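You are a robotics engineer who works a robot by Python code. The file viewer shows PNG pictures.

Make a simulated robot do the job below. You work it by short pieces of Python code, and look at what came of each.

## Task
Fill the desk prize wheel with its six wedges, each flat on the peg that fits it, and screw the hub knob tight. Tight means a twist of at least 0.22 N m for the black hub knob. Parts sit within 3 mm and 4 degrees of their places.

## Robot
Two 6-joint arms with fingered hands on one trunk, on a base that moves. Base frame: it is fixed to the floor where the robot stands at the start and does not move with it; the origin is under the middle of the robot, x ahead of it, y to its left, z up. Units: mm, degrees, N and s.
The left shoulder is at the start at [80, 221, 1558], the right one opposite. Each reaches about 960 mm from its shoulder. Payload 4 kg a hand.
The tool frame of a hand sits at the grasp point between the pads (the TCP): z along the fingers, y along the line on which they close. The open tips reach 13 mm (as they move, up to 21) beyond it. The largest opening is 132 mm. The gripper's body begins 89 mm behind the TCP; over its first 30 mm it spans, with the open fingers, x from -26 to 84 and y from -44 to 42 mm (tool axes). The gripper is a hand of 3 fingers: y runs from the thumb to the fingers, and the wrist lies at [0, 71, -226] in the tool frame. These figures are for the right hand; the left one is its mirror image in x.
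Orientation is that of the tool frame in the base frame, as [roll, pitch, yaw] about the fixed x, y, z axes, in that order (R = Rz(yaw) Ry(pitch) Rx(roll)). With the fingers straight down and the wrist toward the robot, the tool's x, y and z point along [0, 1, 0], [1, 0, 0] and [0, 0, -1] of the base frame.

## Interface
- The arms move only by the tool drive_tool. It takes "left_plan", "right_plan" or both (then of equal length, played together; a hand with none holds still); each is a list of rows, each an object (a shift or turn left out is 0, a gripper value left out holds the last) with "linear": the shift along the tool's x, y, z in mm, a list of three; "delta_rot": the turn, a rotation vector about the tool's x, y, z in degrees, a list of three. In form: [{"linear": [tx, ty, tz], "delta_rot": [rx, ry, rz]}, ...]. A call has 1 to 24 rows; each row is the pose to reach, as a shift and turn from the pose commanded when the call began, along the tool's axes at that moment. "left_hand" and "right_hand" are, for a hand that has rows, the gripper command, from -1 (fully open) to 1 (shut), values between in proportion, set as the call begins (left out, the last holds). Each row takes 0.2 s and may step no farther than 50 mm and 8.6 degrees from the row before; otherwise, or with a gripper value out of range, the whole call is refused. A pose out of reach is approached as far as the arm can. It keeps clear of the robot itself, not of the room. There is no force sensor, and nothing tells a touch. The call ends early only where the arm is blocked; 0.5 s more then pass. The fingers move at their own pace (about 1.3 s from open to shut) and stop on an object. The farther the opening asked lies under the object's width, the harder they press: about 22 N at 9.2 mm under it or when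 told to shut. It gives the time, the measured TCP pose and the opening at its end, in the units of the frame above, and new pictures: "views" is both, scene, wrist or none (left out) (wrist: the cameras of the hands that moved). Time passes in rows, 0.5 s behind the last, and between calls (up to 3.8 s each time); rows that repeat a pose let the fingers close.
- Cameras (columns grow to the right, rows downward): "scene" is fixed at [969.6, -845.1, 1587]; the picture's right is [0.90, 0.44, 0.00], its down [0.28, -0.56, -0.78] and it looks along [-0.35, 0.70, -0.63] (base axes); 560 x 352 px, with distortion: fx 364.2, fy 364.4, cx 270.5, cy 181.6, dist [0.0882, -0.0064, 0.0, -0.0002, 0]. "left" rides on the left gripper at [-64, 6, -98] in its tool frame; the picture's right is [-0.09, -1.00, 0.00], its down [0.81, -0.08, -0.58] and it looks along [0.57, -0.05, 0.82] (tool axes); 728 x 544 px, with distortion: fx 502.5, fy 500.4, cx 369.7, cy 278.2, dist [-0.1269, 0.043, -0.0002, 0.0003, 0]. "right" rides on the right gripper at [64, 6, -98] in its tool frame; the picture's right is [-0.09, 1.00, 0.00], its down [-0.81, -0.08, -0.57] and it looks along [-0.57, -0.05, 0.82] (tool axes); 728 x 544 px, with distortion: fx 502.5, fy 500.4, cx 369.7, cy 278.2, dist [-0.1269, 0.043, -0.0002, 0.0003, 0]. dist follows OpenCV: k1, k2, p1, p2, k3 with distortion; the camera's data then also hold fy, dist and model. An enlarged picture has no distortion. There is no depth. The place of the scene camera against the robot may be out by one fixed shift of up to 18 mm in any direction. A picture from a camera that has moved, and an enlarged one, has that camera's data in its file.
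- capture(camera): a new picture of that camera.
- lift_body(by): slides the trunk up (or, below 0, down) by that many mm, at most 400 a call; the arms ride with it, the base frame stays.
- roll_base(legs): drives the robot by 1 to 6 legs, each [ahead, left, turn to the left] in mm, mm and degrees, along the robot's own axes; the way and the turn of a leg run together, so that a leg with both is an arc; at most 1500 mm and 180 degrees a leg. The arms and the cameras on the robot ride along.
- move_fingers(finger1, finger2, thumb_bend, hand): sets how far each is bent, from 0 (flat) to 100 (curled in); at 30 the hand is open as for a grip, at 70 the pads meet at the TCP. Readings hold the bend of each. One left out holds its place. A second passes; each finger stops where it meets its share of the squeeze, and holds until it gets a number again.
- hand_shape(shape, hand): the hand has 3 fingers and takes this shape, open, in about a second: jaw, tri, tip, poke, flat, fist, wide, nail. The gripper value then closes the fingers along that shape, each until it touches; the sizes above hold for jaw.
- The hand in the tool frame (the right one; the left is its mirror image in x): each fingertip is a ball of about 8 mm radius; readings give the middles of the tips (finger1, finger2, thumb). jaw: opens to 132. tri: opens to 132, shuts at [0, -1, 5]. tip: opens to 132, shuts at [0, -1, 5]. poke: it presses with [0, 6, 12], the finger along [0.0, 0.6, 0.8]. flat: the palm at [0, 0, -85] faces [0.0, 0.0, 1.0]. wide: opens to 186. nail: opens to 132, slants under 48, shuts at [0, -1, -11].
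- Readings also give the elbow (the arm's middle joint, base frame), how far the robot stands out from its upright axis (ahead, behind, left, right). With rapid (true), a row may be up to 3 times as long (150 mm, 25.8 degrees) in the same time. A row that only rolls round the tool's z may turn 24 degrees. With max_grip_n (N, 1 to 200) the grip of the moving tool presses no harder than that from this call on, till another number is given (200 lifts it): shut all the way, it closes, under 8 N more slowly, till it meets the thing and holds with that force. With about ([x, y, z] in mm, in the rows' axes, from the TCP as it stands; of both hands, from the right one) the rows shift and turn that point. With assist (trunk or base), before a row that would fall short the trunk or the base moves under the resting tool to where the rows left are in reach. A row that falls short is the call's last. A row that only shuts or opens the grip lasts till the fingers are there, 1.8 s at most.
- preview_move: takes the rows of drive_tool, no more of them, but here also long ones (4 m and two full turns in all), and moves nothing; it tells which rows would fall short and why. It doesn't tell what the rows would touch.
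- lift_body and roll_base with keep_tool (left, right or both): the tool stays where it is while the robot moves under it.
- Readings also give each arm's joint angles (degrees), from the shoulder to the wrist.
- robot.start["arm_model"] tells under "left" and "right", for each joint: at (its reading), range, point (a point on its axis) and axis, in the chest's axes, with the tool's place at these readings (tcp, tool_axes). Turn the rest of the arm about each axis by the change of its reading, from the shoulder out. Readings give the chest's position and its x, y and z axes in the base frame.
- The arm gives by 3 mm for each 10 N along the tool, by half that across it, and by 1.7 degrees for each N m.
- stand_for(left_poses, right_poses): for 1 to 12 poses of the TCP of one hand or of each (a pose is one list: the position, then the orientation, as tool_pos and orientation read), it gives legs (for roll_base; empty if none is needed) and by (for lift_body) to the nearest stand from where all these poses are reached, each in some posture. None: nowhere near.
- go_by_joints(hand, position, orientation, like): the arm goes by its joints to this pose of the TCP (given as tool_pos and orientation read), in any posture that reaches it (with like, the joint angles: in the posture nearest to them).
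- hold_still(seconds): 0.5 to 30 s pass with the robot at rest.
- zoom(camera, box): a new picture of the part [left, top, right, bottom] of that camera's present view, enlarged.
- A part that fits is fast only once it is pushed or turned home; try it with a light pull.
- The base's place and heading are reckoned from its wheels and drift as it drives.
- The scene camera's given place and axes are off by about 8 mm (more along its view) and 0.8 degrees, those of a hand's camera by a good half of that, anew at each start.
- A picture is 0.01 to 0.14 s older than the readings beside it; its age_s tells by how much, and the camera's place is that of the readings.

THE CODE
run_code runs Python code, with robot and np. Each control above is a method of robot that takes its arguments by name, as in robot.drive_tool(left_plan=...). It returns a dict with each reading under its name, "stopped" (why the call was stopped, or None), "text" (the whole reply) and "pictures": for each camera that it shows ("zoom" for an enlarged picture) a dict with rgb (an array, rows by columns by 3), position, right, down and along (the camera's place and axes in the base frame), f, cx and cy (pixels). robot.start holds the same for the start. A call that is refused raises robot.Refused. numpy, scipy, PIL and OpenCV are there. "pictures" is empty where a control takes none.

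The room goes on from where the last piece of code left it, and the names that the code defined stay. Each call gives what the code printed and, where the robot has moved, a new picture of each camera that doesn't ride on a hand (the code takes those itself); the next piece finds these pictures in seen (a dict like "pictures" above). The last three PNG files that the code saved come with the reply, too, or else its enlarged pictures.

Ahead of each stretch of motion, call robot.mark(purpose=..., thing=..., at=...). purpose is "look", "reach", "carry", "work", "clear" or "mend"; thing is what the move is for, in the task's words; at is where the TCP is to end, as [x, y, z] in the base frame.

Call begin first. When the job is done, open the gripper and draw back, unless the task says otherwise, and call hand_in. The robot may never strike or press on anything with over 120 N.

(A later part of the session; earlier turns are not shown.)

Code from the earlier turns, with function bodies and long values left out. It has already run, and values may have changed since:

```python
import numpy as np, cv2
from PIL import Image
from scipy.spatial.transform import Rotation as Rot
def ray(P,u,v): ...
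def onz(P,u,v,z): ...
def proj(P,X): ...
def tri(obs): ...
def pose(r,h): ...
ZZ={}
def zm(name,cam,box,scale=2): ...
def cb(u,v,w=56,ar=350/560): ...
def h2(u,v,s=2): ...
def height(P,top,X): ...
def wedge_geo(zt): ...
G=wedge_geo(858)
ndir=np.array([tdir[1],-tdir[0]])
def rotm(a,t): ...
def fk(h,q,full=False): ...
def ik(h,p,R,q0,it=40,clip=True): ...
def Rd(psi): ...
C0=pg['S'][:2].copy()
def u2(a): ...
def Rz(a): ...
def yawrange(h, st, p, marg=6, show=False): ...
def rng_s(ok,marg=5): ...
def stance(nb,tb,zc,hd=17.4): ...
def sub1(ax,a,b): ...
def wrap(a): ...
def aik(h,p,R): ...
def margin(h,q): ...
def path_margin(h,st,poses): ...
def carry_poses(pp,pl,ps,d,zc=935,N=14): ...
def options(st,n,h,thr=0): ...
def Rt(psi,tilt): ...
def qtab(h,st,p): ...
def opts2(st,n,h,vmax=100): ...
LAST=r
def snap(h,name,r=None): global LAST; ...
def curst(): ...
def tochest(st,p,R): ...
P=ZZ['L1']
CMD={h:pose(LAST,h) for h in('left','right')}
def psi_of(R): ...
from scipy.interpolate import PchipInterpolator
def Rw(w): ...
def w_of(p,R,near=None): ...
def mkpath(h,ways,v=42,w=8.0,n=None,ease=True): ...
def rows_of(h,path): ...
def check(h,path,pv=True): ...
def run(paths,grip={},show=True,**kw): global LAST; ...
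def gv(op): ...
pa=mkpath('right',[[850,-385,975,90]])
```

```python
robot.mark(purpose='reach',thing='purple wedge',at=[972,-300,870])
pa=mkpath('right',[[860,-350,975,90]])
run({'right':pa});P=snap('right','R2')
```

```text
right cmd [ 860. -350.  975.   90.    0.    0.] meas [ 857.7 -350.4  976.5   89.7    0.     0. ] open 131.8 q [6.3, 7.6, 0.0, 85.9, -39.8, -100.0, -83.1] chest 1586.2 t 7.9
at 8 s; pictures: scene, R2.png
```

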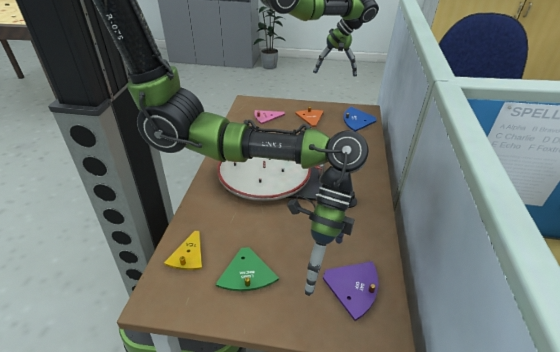

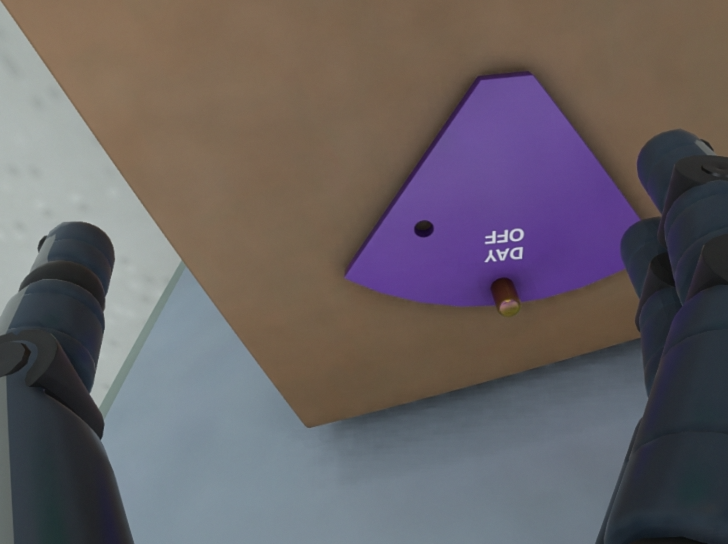

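```python
from scipy.ndimage import map_coordinates, gaussian_filter
NAMES=['orange','purple','pink','blue','yellow','green']
ANG=dict(orange=50,purple=75,pink=45,blue=85,yellow=40,green=65)
OFF={};a=0
for n in NAMES: OFF[n]=a+ANG[n]/2;a+=ANG[n]
PR={} # parameters
PR['geo']=np.array([141.,20.,0.75,7.3,128.,6.5,5.0]) # R,rin,gap,thick,post radius place,post r,hole r
for n in NAMES:
    e=0.75/np.sin(np.radians(ANG[n]/2));g=G[n]
    PR['h_'+n]=g['hole']+np.array([e,0])
    PR['d_'+n]=np.r_[g['apex']-e*u2(g['th']),g['th']]
PR['zd']=np.array([858.]);PR['wheel']=np.r_[C0,885.,137.];PR['wg']=np.array([3.9,4.0,141.5,149.,6.])  # peg r, stud r, rim in, rim out, rim h
for c in('scene','left','right'):PR['c_'+c]=np.zeros(6)
def camc(P,pr,name=None):
    c=pr['c_'+P.get('hand','scene')].copy()
    if name and 'n_'+name in pr:c=c+pr['n_'+name]
    M=np.array([P['right'],P['down'],P['along']],float).T;U,_,Vt=np.linalg.svd(M);M=U@Vt
    Q=dict(P);Q['position']=np.array(P['position'])+M@c[:3];M2=M@Rot.from_rotvec(c[3:],degrees=True).as_matrix()
    Q['right'],Q['down'],Q['along']=M2.T;return Q
def outline(n,pr):
    R,ri,g=pr['geo'][:3];al=np.radians(ANG[n]/2)
    ao=al-np.arcsin(g/R);ai=al-np.arcsin(g/ri)
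    V=[[ri*np.cos(ai),-ri*np.sin(ai)]]+[[R*np.cos(t),R*np.sin(t)] for t in np.linspace(-ao,ao,9)]+[[ri*np.cos(ai),ri*np.sin(ai)]]
    return np.array(V)
def cyl(c,r,z0,zs,cl,base=True):
    d=cl[:2]-c;D=np.linalg.norm(d);a=np.arctan2(d[1],d[0]);b=np.arccos(min(r/D,1));X=[];N=[];T=[]
    for s in(1,-1):
        nn=np.array([np.cos(a+s*b),np.sin(a+s*b),0])
        for z in zs:X.append(np.r_[c,z0+z]+r*nn);N.append(nn);T.append([0,0,1.])
    if base:
        for t in np.radians([-50,-25,0,25,50]):
            nn=np.array([np.cos(a+t),np.sin(a+t),0]);X.append(np.r_[c,z0]+r*nn);N.append(nn);T.append([-nn[1],nn[0],0])
    return np.array(X),np.array(N),np.array(T)
def wedge_pts(n,pr,cl):
    V=outline(n,pr);X=[];N=[];T=[];tag=[]
    for i in range(len(V)):
        a,b=V[i],V[(i+1)%len(V)];k=16 if i in(0,9) else (3 if i==10 else 2)
        t=(b-a)/np.linalg.norm(b-a)
        for s in (np.linspace(.04,.96,k) if k>3 else (np.arange(k)+1)/(k+1)):
            X.append(np.r_[a+s*(b-a),0]);N.append([t[1],-t[0],0]);T.append([*t,0]);tag.append('top')
    X=np.array(X);N=np.array(N);T=np.array(T)
    Xb=X-[0,0,pr['geo'][3]];tag=tag+['bot']*len(X)
    t=np.linspace(0,2*np.pi,16,endpoint=False);cs=np.c_[np.cos(t),np.sin(t),0*t]
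    Xh=np.r_[pr['h_'+n],0]+pr['geo'][6]*cs;tag+=['hole']*16
    Xp,Np,Tp=cyl(np.array([pr['geo'][4],0]),pr['geo'][5],0,[3,7,11,14],cl);tag+=['post']*len(Xp)
    return np.vstack([X,Xb,Xh,Xp]),np.vstack([N,N,-cs,Np]),np.vstack([T,T,np.c_[-cs[:,1],cs[:,0],0*t],Tp]),np.array(tag)
def wheel_pts(pr,cl):
    X=[];N=[];T=[];tag=[];wg=pr['wg']
    for n in NAMES:
        c=Rz(OFF[n])[:2,:2]@pr['h_'+n];x,nn,t=cyl(c,wg[0],0,[2,5,8],cl);X.append(x);N.append(nn);T.append(t);tag+=['peg_'+n]*len(x)
    x,nn,t=cyl(np.zeros(2),wg[1],0,[3,7,11,15,18],cl,base=False);X.append(x);N.append(nn);T.append(t);tag+=['stud']*len(x)
    return np.vstack(X),np.vstack(N),np.vstack(T),np.array(tag)
def objpose(o,pr,P):
    k=o[0]
    if k=='desk': d=pr['d_'+o[1]];return np.r_[d[:2],pr['zd'][0]],Rz(d[2])
    if k=='wheel': w=pr[o[1]];return w[:3].copy(),Rz(w[3])
    if k=='placed': d=pr['p_'+o[1]];return np.r_[d[:2],pr['wheel'][2]+pr['geo'][3]],Rz(d[2])
    if k=='free': d=pr[o[2]];return d[:3].copy(),Rz(d[5])@Rot.from_rotvec([d[3],d[4],0],degrees=True).as_matrix()
def opts3(o,pr,Q):
    t,R=objpose(o,pr,Q);cl=R.T@(Q['position']-t)
    X,N,T,tag=wheel_pts(pr,cl) if o[0]=='wheel' else wedge_pts(o[1],pr,cl)
    return X@R.T+t,N@R.T,T@R.T,tag,R
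HUE=dict(orange=21,purple=264,pink=315,blue=217,yellow=53,green=138)
def samp(img,uv): return np.stack([map_coordinates(img[...,c],[uv[...,1],uv[...,0]],order=1,mode='nearest') for c in range(3)],-1)
def iscol(rgb,n):
    hsv=cv2.cvtColor((rgb/255.).astype(np.float32).reshape(-1,1,3),cv2.COLOR_RGB2HSV).reshape(-1,3)
    smin=dict(orange=.55,purple=.3,pink=.22,blue=.55,yellow=.55,green=.3)[n]
    return (np.abs(wrap(hsv[:,0]-HUE[n]))<dict(orange=10,yellow=13).get(n,24))&(hsv[:,1]>smin)&(hsv[:,2]>.1)
def match(name,o,pr,rad=6,tags=None,excl=None,minwall=4.5):
    P=ZZ[name];Q=camc(P,pr,name);X,N,T,tag,R=opts3(o,pr,Q)
    if '_f' not in P:P['_f']=gaussian_filter(P['rgb'].astype(float),(0.7,0.7,0))
    img=P['_f'];H,Wd=img.shape[:2]
    uv=proj(Q,X);t2=proj(Q,X+T*.1)-uv;t2/=np.linalg.norm(t2,axis=1)[:,None]+1e-12;n2=np.c_[t2[:,1],-t2[:,0]]
    n2*=np.sign(np.sum(n2*(proj(Q,X+N*.1)-uv),1))[:,None]
    V=Q['position']-X;dep=-(V@Q['along'])
    ok=(uv[:,0]>4)&(uv[:,0]<Wd-5)&(uv[:,1]>4)&(uv[:,1]<H-5)&(dep>20)&(dep/np.linalg.norm(V,axis=1)>.66)
    if o[0]!='wheel':
        facing=np.sum(V*N,1)>0
        wall=np.abs(np.sum((proj(Q,X+R[:,2]*pr['geo'][3])-uv)*n2,1))
        ok&=~((tag=='bot')&(~facing|(wall<minwall)))&~((tag=='top')&facing&(wall<minwall)&(wall>.5))
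    if tags is not None: ok&=np.array([any(t.startswith(x) for x in tags) for t in tag])
    s=np.arange(-rad-1,rad+1.01,.25);pts=uv[:,None]+s[None,:,None]*n2[:,None]
    prof=sum(samp(img,pts+k*t2[:,None]) for k in(-1,0,1))/3
    g=np.linalg.norm(np.gradient(prof,.25,axis=1),axis=2);gw=g*np.exp(-.5*(s/(rad*.9))**2)
    j=np.argmax(gw[:,4:-4],1)+4;found=np.zeros_like(uv);ii=np.arange(len(uv))
    for i in ii:
        k=j[i]
        while 1<k<len(s)-2 and max(g[i,k-1],g[i,k+1])>g[i,k]: k+=1 if g[i,k+1]>g[i,k-1] else -1
        lo,hi=max(k-5,0),min(k+6,len(s));w=np.clip(g[i,lo:hi]-.6*g[i,k],0,None)+1e-9
        found[i]=uv[i]+n2[i]*(w@s[lo:hi])/w.sum()
        if g[i,k]<3.5 or k<3 or k>len(s)-4: ok[i]=False
    if o[0]!='wheel':
        ins=iscol(samp(img,found-3*n2),o[1]);outs=iscol(samp(img,found+3*n2),o[1])
        ok&=np.where(tag=='post',outs&~ins,ins)
        ok&=~((tag=='bot')&outs)&~((tag=='top')&~facing&outs)&~((tag=='top')&facing&(wall>=minwall)&~outs)
    else:
        a=samp(img,found-2.5*n2);b=samp(img,found+3*n2)
        ok&=np.where(tag=='stud',True,(a.mean(1)<90))&(b.min(1)>100)&(b.max(1)-b.min(1)<45)
    if excl is not None: ok&=~excl(found)
    return dict(name=name,o=o,idx=ii[ok],uv=found[ok],n=n2[ok],tag=tag[ok],sig=0.35*(max(P['f']/2200,1) if 'hand' not in P else max(P['f']/1500,1)))
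def resid(m,pr):
    Q=camc(ZZ[m['name']],pr,m['name'])
    if 'fn' in m: return ((proj(Q,m['fn'](pr,Q))-m['uv'])/m['sig']).ravel()
    if len(m['idx'])==0:return np.zeros(0)
    X=opts3(m['o'],pr,Q)[0][m['idx']]
    return np.sum((proj(Q,X)-m['uv'])*m['n'],1)/m['sig']
def deps(m):
    P=ZZ[m['name']];d={'c_'+P.get('hand','scene'),'n_'+m['name']}
    if 'fn' in m:return d|set(m['deps'])
    o=m['o']
    if o[0]=='wheel':return d|{o[1],'wg'}|{'h_'+n for n in NAMES}
    d|={'geo','h_'+o[1]}
    return d|({'d_'+o[1],'zd'} if o[0]=='desk' else {'p_'+o[1],'wheel'} if o[0]=='placed' else {o[2]})
def solve(ms,free,pr=None,pri={},it=8,robust=1.5,verbose=True):
    pr=PR if pr is None else pr
    idx={};k=0
    for f in free: idx[f]=slice(k,k+len(pr[f]));k+=len(pr[f])
    for itn in range(it):
        A=np.eye(k)*1e-6;b=np.zeros(k);st_=[]
        for m in ms:
            r=resid(m,pr)
            if len(r)==0:st_.append(0);continue
            J=np.zeros((len(r),k))
            for f in deps(m)&set(free):
                for i in range(len(pr[f])):
                    v=pr[f][i];pr[f][i]=v+1e-3;J[:,idx[f].start+i]=(resid(m,pr)-r)/1e-3;pr[f][i]=v
            w=(np.ones(len(r)) if 'fn' in m else 1/(1+(r/robust/(3 if itn<2 else 1))**2))*m.get('w',1)
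            A+=J.T@(J*w[:,None]);b-=J.T@(w*r);st_.append(np.median(np.abs(r))*m['sig'])
        for f in free:
            if f in pri: mu,sg=pri[f]
            elif f.startswith('n_'): mu,sg=np.zeros(6),np.r_[[.25]*3,[.06]*3]
            elif f=='c_scene': mu,sg=np.zeros(6),np.r_[[25]*3,[1.2]*3]
            elif f.startswith('c_'): mu,sg=np.zeros(6),np.r_[[3.5]*3,[.4]*3]
            else: continue
            ii=np.arange(k)[idx[f]];A[ii,ii]+=1/np.array(sg)**2;b[ii]-=(pr[f]-mu)/np.array(sg)**2
        dx=np.linalg.solve(A,b)
        for f in free: pr[f]=pr[f]+dx[idx[f]]
        if np.abs(dx).max()<3e-3 and itn>2:break
    sd=np.sqrt(np.diag(np.linalg.inv(A)))
    if verbose:
        print('med px',[(m['name'],len(m['uv']),round(float(s),2)) for m,s in zip(ms,st_)])
        for f in free:
            if not f.startswith('n_'):print(f,pr[f],'+-',sd[idx[f]])
    return pr
def overlay(name,objs,ms=(),pr=None,scale=2,box=None,out=None):
    pr=PR if pr is None else pr
    P=ZZ[name];Q=camc(P,pr,name);im=cv2.resize(P['rgb'],None,fx=scale,fy=scale,interpolation=cv2.INTER_CUBIC).copy()
    pt=lambda p:(int(round(((p[0]+.5)*scale-.5)*16)),int(round(((p[1]+.5)*scale-.5)*16)))
    for o in objs:
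        X,N,T,tag,R=opts3(o,pr,Q);uv=proj(Q,X);V=X-Q['position']
        for p,t,v in zip(uv,tag,V):
            if t!='bot' and np.abs(p).max()<3000 and v@Q['along']/np.linalg.norm(v)>.66:cv2.circle(im,pt(p),24,(255,255,255),-1,cv2.LINE_AA,4)
    for m in ms:
        if m['name']==name:
            for p in m['uv']:cv2.circle(im,pt(p),20,(255,0,0),-1,cv2.LINE_AA,4)
    if box:im=im[box[1]*scale:box[3]*scale,box[0]*scale:box[2]*scale]
    Image.fromarray(im).save((out or 'ov_'+name)+'.png')
SC=[(n,('desk',n)) for n in NAMES]+[('wheelL',('wheel','wheel')),('wheelR',('wheel','wheel'))]
for rad in(7,4,3):
    ms=[match(a,o,PR,rad) for a,o in SC]
    solve(ms,['geo','wheel','wg']+['h_'+n for n in NAMES]+['d_'+n for n in NAMES],verbose=rad==3,it=5)
overlay('blue',[('desk','blue')],ms);overlay('purple',[('desk','purple')],ms);overlay('wheelL',[('wheel','wheel')],ms)
```

```text
med px [('orange', 100, 0.24), ('purple', 95, 0.15), ('pink', 101, 0.29), ('blue', 99, 0.3), ('yellow', 67, 0.16), ('green', 96, 0.13), ('wheelL', 54, 0.11), ('wheelR', 54, 0.15)]
geo [141.52  19.46   0.65   7.57 128.44   6.43   4.91] +- [0.14 0.15 0.08 0.04 0.15 0.03 0.02]
wheel [532.05  -7.05 882.17 136.85] +- [0.77 1.47 1.24 0.05]
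wg [  3.9    3.95 141.5  149.     6.  ] +- [   0.03    0.04 1000.   1000.   1000.  ]
h_orange [106.27  26.38] +- [0.22 0.1 ]
h_purple [ 87.11 -40.71] +- [0.16 0.06]
h_pink [74.89  4.11] +- [0.16 0.09]
h_blue [59.71 19.24] +- [0.14 0.11]
h_yellow [88.93  0.01] +- [0.16 0.08]
h_green [49.94 -7.  ] +- [0.15 0.05]
d_orange [575.23 341.79 121.62] +- [0.13 0.18 0.06]
d_purple [ 825.79 -294.62    1.57] +- [0.15 0.07 0.04]
d_pink [ 432.43  409.54 -137.72] +- [0.15 0.15 0.09]
d_blue [ 783.44  516.38 -158.38] +- [0.14 0.13 0.07]
d_yellow [ 478.75 -298.17  -72.06] +- [0.12 0.14 0.07]
d_green [ 621.8  -295.49  -57.31] +- [0.09 0.13 0.03]
at 8 s; pictures: ov_blue.png, ov_purple.png, ov_wheelL.png
```

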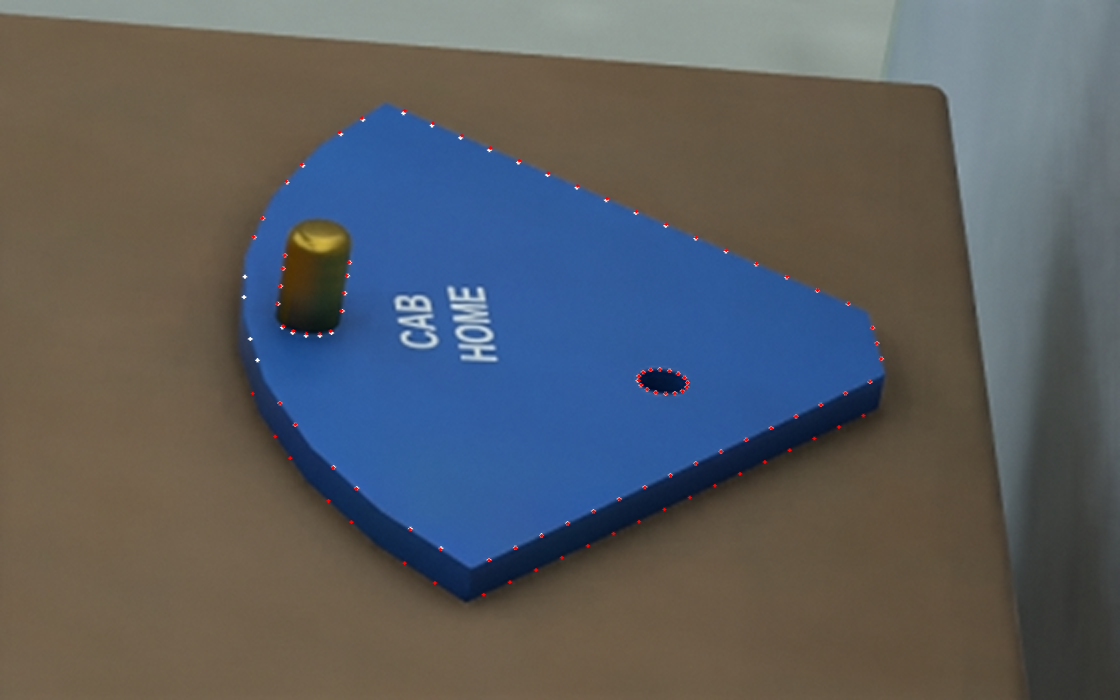

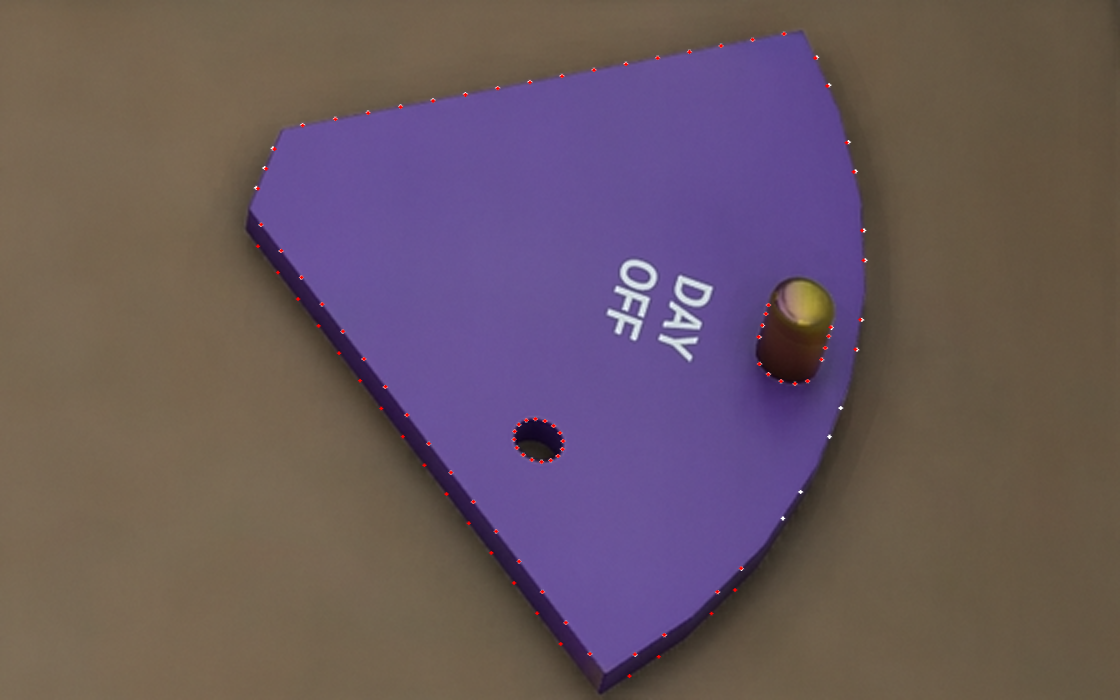

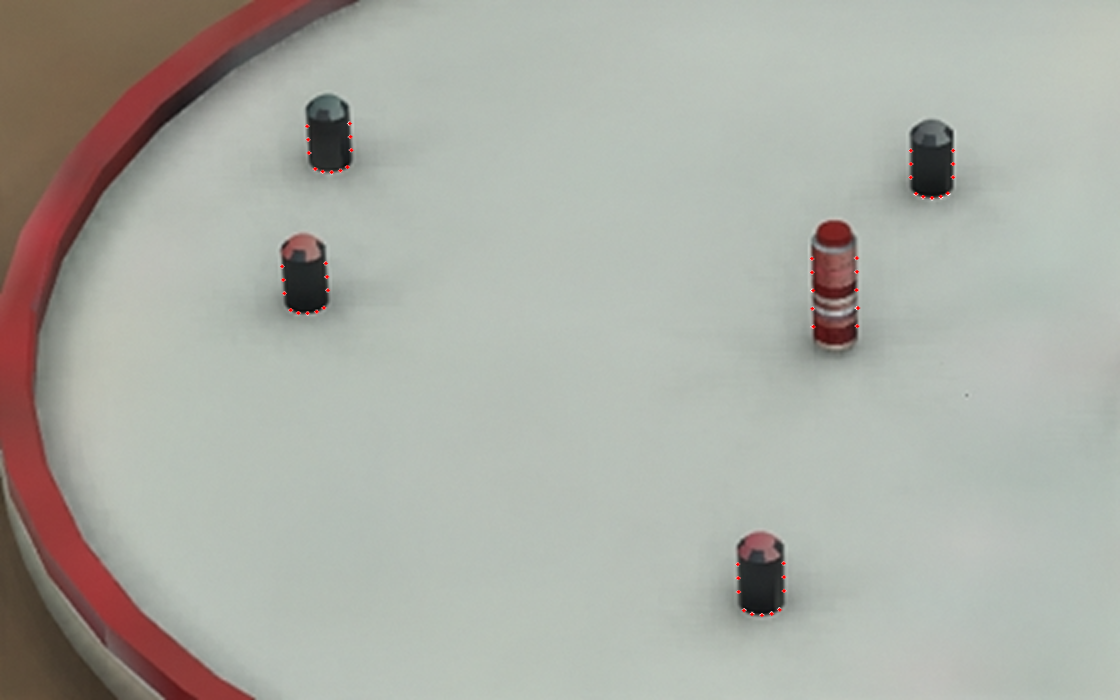

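```python
def manual(name,o,items,sig=1.5):
    # items: list of (key,u,v); key = outline index, 'hole', 'post' (top), or peg name for the wheel
    def fn(pr,Q):
        t,R=objpose(o,pr,Q);X=[]
        for k,u,v in items:
            if o[0]=='wheel': X.append(np.array([0,0,24.]) if k=='stud' else np.r_[Rz(OFF[k])[:2,:2]@pr['h_'+k],13.])
            elif k=='hole':X.append(np.r_[pr['h_'+o[1]],0])
            elif k=='post':X.append(np.array([pr['geo'][4],0,19.]))
            else:X.append(np.r_[outline(o[1],pr)[k],0])
        return np.array(X)@R.T+t
    m=dict(name=name,o=o,uv=np.array([[u,v] for k,u,v in items],float),sig=sig)
    m['deps']=deps(m);m['fn']=fn;return m
ALLF=['geo','wheel','wg','zd','c_scene','c_left','c_right']+['h_'+n for n in NAMES]+['d_'+n for n in NAMES]
mm=[manual('R2',('desk','purple'),[(1,346,274),(0,479,79),(10,532,75),('hole',424,229)]),manual('L1',('desk','blue'),[(1,194,118)]),manual('L1',('desk','orange'),[(1,429,31),('post',567,18)])]
MSC=ms
solve(MSC+mm,ALLF,it=8,robust=5)
HO=[('R2',('desk','purple')),('L1',('desk','blue')),('L1',('desk','orange'))]
for rad in(5,3):
    ms=[match(a,o,PR,rad) for a,o in SC+HO]
    solve(ms,ALLF,verbose=rad==3,it=5)
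overlay('R2',[('desk','purple')],ms)
def postw(n,pr=None):
    pr=pr or PR;d=pr['d_'+n];return np.r_[d[:2]+pr['geo'][4]*u2(d[2]),pr['zd']]
print(postw('purple'))
P=camc(ZZ['R2'],PR);a=onz(P,308,428,PR['zd'][0]-7.5);b=onz(P,630,341,PR['zd'][0]-7.5);print(a,b,a[:2]@ndir,b[:2]@ndir,postw('purple')[:2]@ndir)
```

```text
med px [('orange', 100, 0.12), ('purple', 95, 0.1), ('pink', 101, 0.15), ('blue', 99, 0.11), ('yellow', 67, 0.08), ('green', 96, 0.07), ('wheelL', 54, 0.1), ('wheelR', 54, 0.06), ('R2', 4, 0.97), ('L1', 1, 0.38), ('L1', 2, 0.82)]
geo [140.27  19.46   0.65   7.45 127.37   6.36   4.87] +- [0.92 0.18 0.08 0.06 0.84 0.05 0.04]
wheel [546.42  -5.98 877.82 136.66] +- [3.04 3.22 3.26 0.26]
wg [  3.86   3.92 141.5  149.     6.  ] +- [   0.04    0.05 1000.   1000.   1000.  ]
zd [854.48] +- [3.09]
c_scene [ 6.66  0.95  7.77 -0.27  0.32  0.08] +- [5.04 3.02 7.3  0.02 0.2  0.16]
c_left [ 1.6  -1.24  2.81  0.08  0.05  0.2 ] +- [3.14 3.23 2.96 0.4  0.38 0.29]
c_right [ 0.08  3.14 -1.6  -0.18 -0.15  0.1 ] +- [3.38 2.97 2.84 0.38 0.38 0.32]
h_orange [105.04  26.23] +- [0.71 0.2 ]
h_purple [ 86.33 -40.25] +- [0.58 0.27]
h_pink [74.04  3.89] +- [0.5  0.09]
h_blue [59.14 19.17] +- [0.41 0.16]
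h_yellow [88.22 -0.04] +- [0.59 0.07]
h_green [49.54 -7.  ] +- [0.35 0.07]
d_orange [592.27 336.56 121.38] +- [3.14 3.38 0.27]
d_purple [ 836.31 -291.67    1.39] +- [3.32 3.53 0.26]
d_pink [ 451.68  403.87 -137.96] +- [3.64 3.77 0.27]
d_blue [ 798.9   509.58 -158.72] +- [3.44 4.14 0.27]
d_yellow [ 491.96 -294.26  -72.36] +- [3.45 3.74 0.27]
d_green [ 633.65 -291.95  -57.58] +- [3.21 3.57 0.26]
med px [('orange', 100, 0.11), ('purple', 95, 0.1), ('pink', 101, 0.16), ('blue', 99, 0.11), ('yellow', 67, 0.08), ('green', 96, 0.08), ('wheelL', 54, 0.09), ('wheelR', 54, 0.06), ('R2', 69, 0.08), ('L1', 11, 0.04), ('L1', 18, 0.06)]
geo [140.47  19.46   0.65   7.47 127.56   6.35   4.87] +- [0.86 0.17 0.08 0.06 0.79 0.05 0.04]
wheel [544.86  -7.2  879.47 136.6 ] +- [2.89 3.   3.09 0.22]
wg [  3.87   3.92 141.5  149.     6.  ] +- [   0.04    0.05 1000.   1000.   1000.  ]
zd [855.84] +- [2.87]
c_scene [ 3.7  -0.05  4.95 -0.27  0.37  0.12] +- [4.39 2.79 6.64 0.02 0.17 0.14]
c_left [ 2.25 -0.95  2.4   0.05  0.16  0.35] +- [3.01 3.19 2.82 0.29 0.34 0.21]
c_right [ 0.45  3.31 -0.8   0.17 -0.53 -0.12] +- [3.36 2.83 2.68 0.16 0.16 0.19]
h_orange [105.18  26.25] +- [0.67 0.19]
h_purple [ 86.42 -40.32] +- [0.54 0.25]
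h_pink [74.13  3.88] +- [0.47 0.09]
h_blue [59.21 19.19] +- [0.38 0.16]
h_yellow [88.34 -0.04] +- [0.56 0.07]
h_green [49.61 -7.01] +- [0.33 0.07]
d_orange [590.99 336.13 121.31] +- [2.93 3.23 0.22]
d_purple [ 834.76 -293.39    1.33] +- [2.99 3.24 0.22]
d_pink [ 450.27  403.68 -138.02] +- [3.35 3.6  0.24]
d_blue [ 798.16  509.17 -158.78] +- [3.22 3.92 0.22]
d_yellow [ 489.84 -295.6   -72.42] +- [3.17 3.35 0.23]
d_green [ 631.76 -293.43  -57.64] +- [2.91 3.23 0.22]
[ 962.29 -290.42  855.84]
[1082.09 -419.33  848.34] [1018.72 -204.12  848.34] 907.5773931138856 911.3346372469308 831.7191799762305
at 8 s; pictures: ov_R2.png
```

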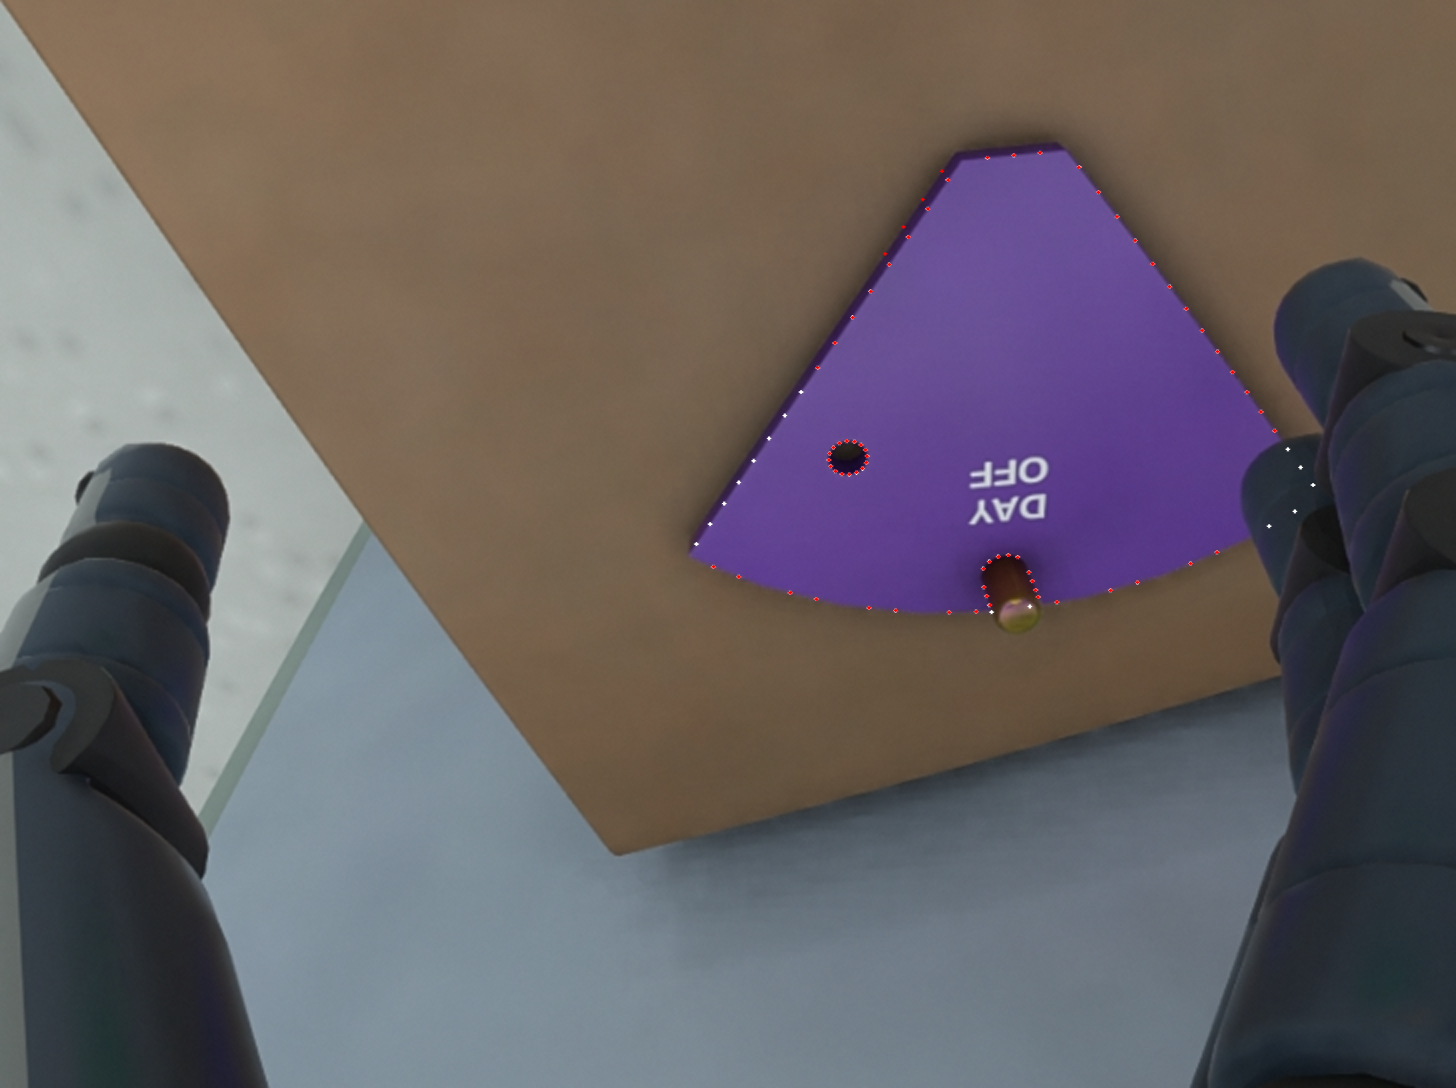

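```python
PR['tipr']=np.array([8.])
def tips_pts(P,pr,Q):
    X=[];N=[];T=[];tag=[]
    for k,c in enumerate(P['tips']):
        cw=P['tp']+P['tR']@c;v=Q['position']-cw;D=np.linalg.norm(v);v=v/D;r=pr['tipr'][0]
        f=P['tR']@np.array([0,np.sign(c[1])*(abs(c[1])-25)/160,1.]);a=f-v*(f@v);a/=np.linalg.norm(a);b=np.cross(v,a)
        for t in np.radians(np.linspace(-70,70,11)):
            e=a*np.cos(t)+b*np.sin(t);nn=v*r/D+e*np.sqrt(1-(r/D)**2)
            X.append(cw+r*nn);N.append(nn);T.append(np.cross(v,e));tag.append('tip%d'%k)
    return np.array(X),np.array(N),np.array(T),np.array(tag),np.eye(3)
_opts3=opts3
def opts3(o,pr,Q):
    if o[0]=='tips':return tips_pts(Q,pr,Q)
    return _opts3(o,pr,Q)
_deps=deps
def deps(m):
    if m['o'][0]=='tips':return {'c_'+ZZ[m['name']]['hand'],'tipr'}
    return _deps(m)
def match_tips(name,pr,rad=10,which=(0,1,2)):
    P=ZZ[name];Q=camc(P,pr,name);X,N,T,tag,_=tips_pts(P,pr,Q)
    if '_f' not in P:P['_f']=gaussian_filter(P['rgb'].astype(float),(0.7,0.7,0))
    img=P['_f'];uv=proj(Q,X);n2=proj(Q,X+.1*N)-uv;n2/=np.linalg.norm(n2,axis=1)[:,None]
    s=np.arange(-rad,rad+.01,.25);prof=samp(img,uv[:,None]+s[None,:,None]*n2[:,None]);g=np.gradient(prof.sum(2),.25,axis=1)
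    j=np.argmax(g,1);found=uv+s[j][:,None]*n2;ins=samp(img,found-4*n2)
    ok=(g.max(1)>15)&(j>1)&(j<len(s)-2)&(ins[:,2]>ins[:,0]+8)&(ins[:,1]>ins[:,0])&(ins.max(1)<120)&np.array([int(t[3]) in which for t in tag])
    return dict(name=name,o=('tips',),idx=np.where(ok)[0],uv=found[ok],n=n2[ok],tag=tag[ok],sig=2.5)
mt=[match_tips('R2',PR,22),match_tips('R1',PR,22),match_tips('L1',PR,22)]
overlay('R1',[('tips',)],mt);overlay('L1',[('tips',)],mt)
```

```text
at 8 s; pictures: ov_R1.png, ov_L1.png
```

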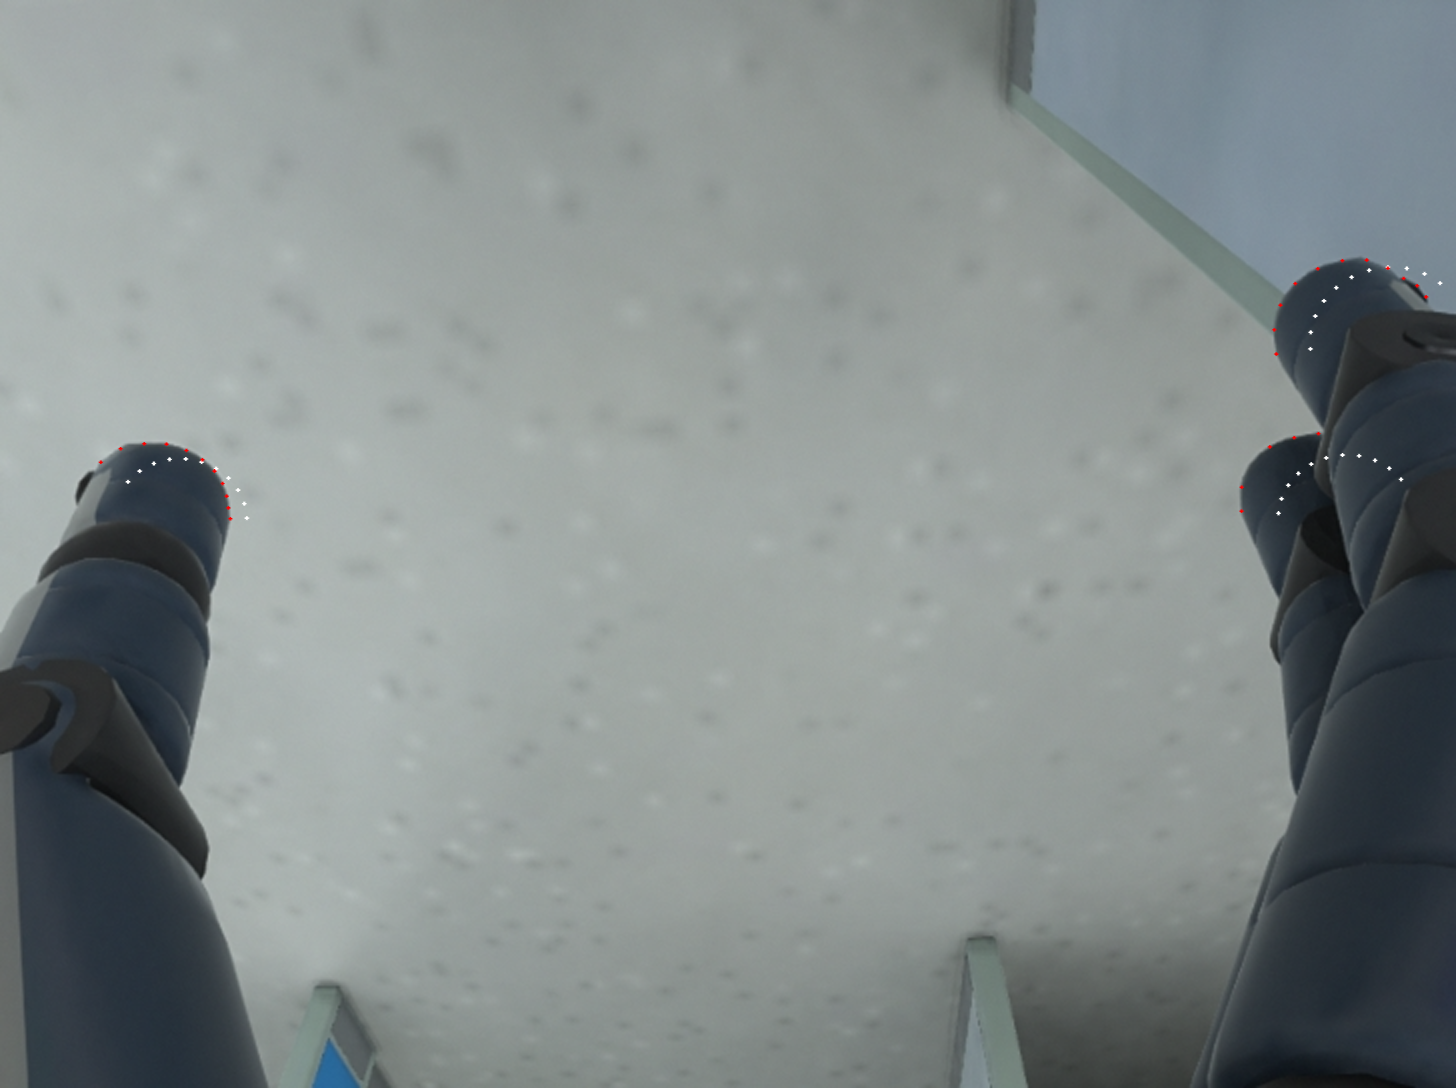

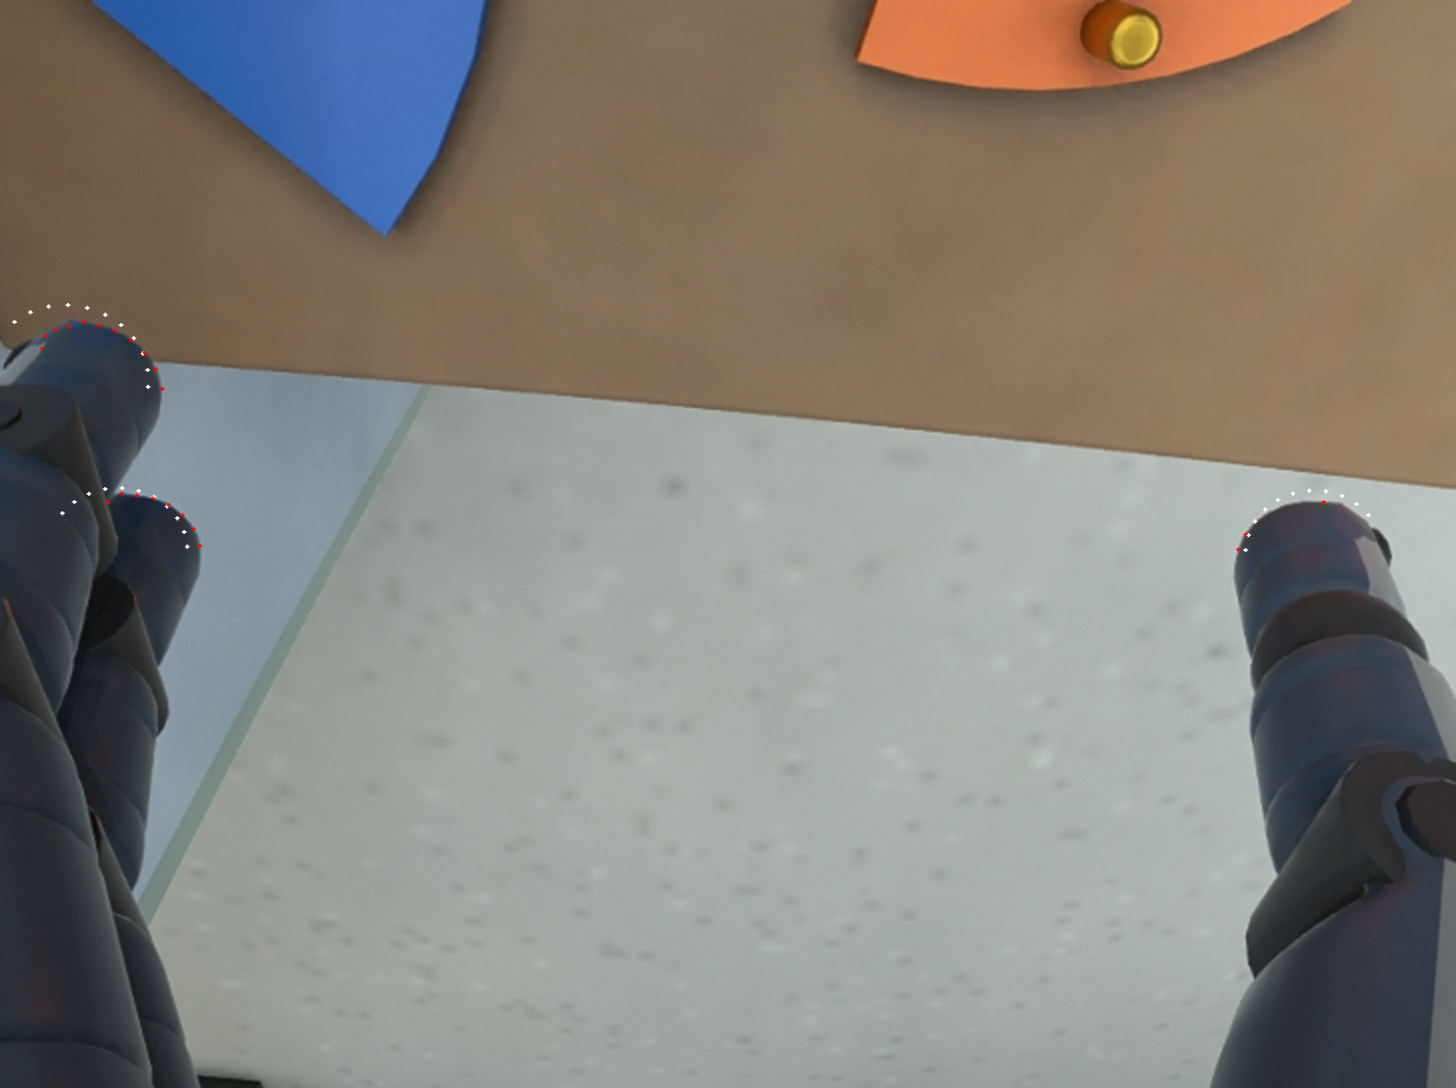

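```python
for nm in('R1','R2'):ZZ[nm]['tips']=np.array([[12.1,74.5,4.8],[-12.1,74.5,4.8],[0.3,-75,4.2]])
ZZ['L1']['tips']=ZZ['R1']['tips']*[-1,1,1]
TIPS=['R1','L1']
PRI={'tipr':(np.array([8.]),np.array([.5]))}
def bundle(rads=(4,3),trad=8,verbose=True,it=4):
    for rad in rads:
        ms=[match(a,o,PR,rad) for a,o in SC+HO]+[match_tips(t,PR,trad) for t in TIPS]
        nn=sorted({'n_'+a for a,o in HO})
        for k in nn:PR.setdefault(k,np.zeros(6))
        ex=sorted({'p_'+o[1] for a,o in SC+HO if o[0]=='placed'})
        solve(ms,ALLF+['tipr']+nn+ex,pri=PRI,verbose=verbose and rad==rads[-1],it=it)
    return ms
ms=bundle((4,),22,False,6);ms=bundle()
print(postw('purple'))
pp=postw('purple')
pa=mkpath('right',[[pp[0]-28,pp[1]-14,935,128]]);check('right',pa,False)
```

```text
med px [('orange', 100, 0.11), ('purple', 95, 0.1), ('pink', 101, 0.16), ('blue', 99, 0.11), ('yellow', 67, 0.09), ('green', 96, 0.08), ('wheelL', 54, 0.09), ('wheelR', 54, 0.06), ('R2', 64, 0.08), ('L1', 11, 0.06), ('L1', 18, 0.07), ('R1', 31, 1.34), ('L1', 24, 1.1)]
geo [139.3   19.3    0.63   7.41 126.5    6.3    4.83] +- [0.21 0.13 0.08 0.04 0.2  0.03 0.02]
wheel [547.56  -6.6  884.17 136.7 ] +- [0.9  1.47 1.4  0.08]
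wg [  3.84   3.89 141.5  149.     6.  ] +- [   0.03    0.04 1000.   1000.   1000.  ]
zd [860.64] +- [0.61]
c_scene [ 8.19 -3.6  11.29 -0.27  0.28  0.06] +- [0.92 0.58 1.17 0.02 0.05 0.04]
c_left [ 2.02 -1.56 -0.93  0.24  0.18  0.33] +- [0.92 0.76 0.46 0.3  0.31 0.12]
c_right [ 4.56  6.03 -3.05  0.2  -0.47 -0.3 ] +- [0.44 0.51 0.4  0.17 0.13 0.09]
h_orange [104.3   26.04] +- [0.23 0.1 ]
h_purple [ 85.7 -40. ] +- [0.18 0.07]
h_pink [73.52  3.86] +- [0.17 0.09]
h_blue [58.72 19.03] +- [0.15 0.11]
h_yellow [87.59 -0.04] +- [0.18 0.07]
h_green [49.18 -6.95] +- [0.15 0.05]
d_orange [592.64 334.12 121.43] +- [0.67 0.76 0.09]
d_purple [ 835.57 -289.83    1.45] +- [0.53 0.4  0.07]
d_pink [ 452.91  400.86 -137.93] +- [0.78 0.88 0.11]
d_blue [ 797.76  505.98 -158.67] +- [0.8  0.87 0.08]
d_yellow [ 493.45 -292.6   -72.32] +- [0.57 0.57 0.09]
d_green [ 634.22 -290.21  -57.54] +- [0.5  0.48 0.07]
tipr [7.61] +- [0.23]
[ 962.03 -286.63  860.64]
right 6 rows; margins [18, 23, 29, 35, 41, 44]
 q end [   2.96   15.73   67.94  -38.79  -70.42 -104.04]
at 8 s; pictures: none, as the robot has not moved
```

```python
run({'right':pa},grip={'right':gv(90)});P=snap('right','R3')
HO.append(('R3',('desk','purple')));TIPS.append('R3')
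PR['n_R3']=np.zeros(6)
ms=bundle((8,4,3))
overlay('R3',[('desk','purple'),('tips',)],ms);print(postw('purple'),LAST['right_fingertips'],PR['n_R2'],PR['n_R3'])
```

```text
right cmd [ 934.03 -300.63  935.    128.      0.      0.  ] meas [ 932.4 -301.4  936.1  127.8    0.3   -0. ] open 91.5 q [3.0, 14.6, 0.0, 70.1, -38.8, -71.1, -104.3] chest 1586.2 t 9.5
med px [('orange', 100, 0.12), ('purple', 95, 0.09), ('pink', 101, 0.15), ('blue', 99, 0.11), ('yellow', 67, 0.07), ('green', 96, 0.08), ('wheelL', 54, 0.09), ('wheelR', 54, 0.07), ('R2', 63, 0.11), ('L1', 11, 0.17), ('L1', 19, 0.07), ('R3', 59, 0.09), ('R1', 31, 1.2), ('L1', 24, 0.92), ('R3', 11, 4.47)]
geo [139.42  19.36   0.67   7.41 126.62   6.28   4.85] +- [0.19 0.13 0.07 0.04 0.19 0.02 0.02]
wheel [546.53  -6.01 882.27 136.75] +- [0.84 1.41 1.31 0.08]
wg [  3.84   3.89 141.5  149.     6.  ] +- [   0.03    0.04 1000.   1000.   1000.  ]
zd [859.39] +- [0.52]
c_scene [ 7.9  -2.84 11.67 -0.27  0.26  0.03] +- [0.76 0.53 0.97 0.02 0.05 0.04]
c_left [ 2.32 -0.98 -0.14  0.48 -0.04  0.53] +- [0.9  0.71 0.43 0.29 0.3  0.11]
c_right [ 4.4   6.49 -2.98  0.47 -0.45 -0.33] +- [0.33 0.41 0.36 0.1  0.1  0.07]
h_orange [104.44  26.06] +- [0.22 0.1 ]
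h_purple [ 85.83 -40.06] +- [0.16 0.06]
h_pink [73.6   3.84] +- [0.16 0.09]
h_blue [58.79 19.05] +- [0.14 0.11]
h_yellow [87.7  -0.04] +- [0.17 0.07]
h_green [49.26 -6.96] +- [0.14 0.05]
d_orange [591.9  334.02 121.49] +- [0.66 0.73 0.08]
d_purple [ 835.15 -289.88    1.48] +- [0.35 0.29 0.06]
d_pink [ 452.08  400.77 -137.88] +- [0.78 0.83 0.11]
d_blue [ 797.    506.24 -158.68] +- [0.77 0.82 0.08]
d_yellow [ 492.95 -292.89  -72.28] +- [0.48 0.49 0.09]
d_green [ 633.75 -290.39  -57.5 ] +- [0.37 0.39 0.07]
tipr [7.77] +- [0.22]
[ 961.74 -286.61  859.39] [[11.1, 52.8, 5.6], [-12.1, 52.3, 5.8], [-0.5, -54.0, 3.1]] [-0.02 -0.15  0.56  0.02 -0.04  0.03] [ 0.07  0.22 -0.49 -0.01  0.02  0.02]
at 10 s; pictures: scene, R3.png, ov_R3.png
```

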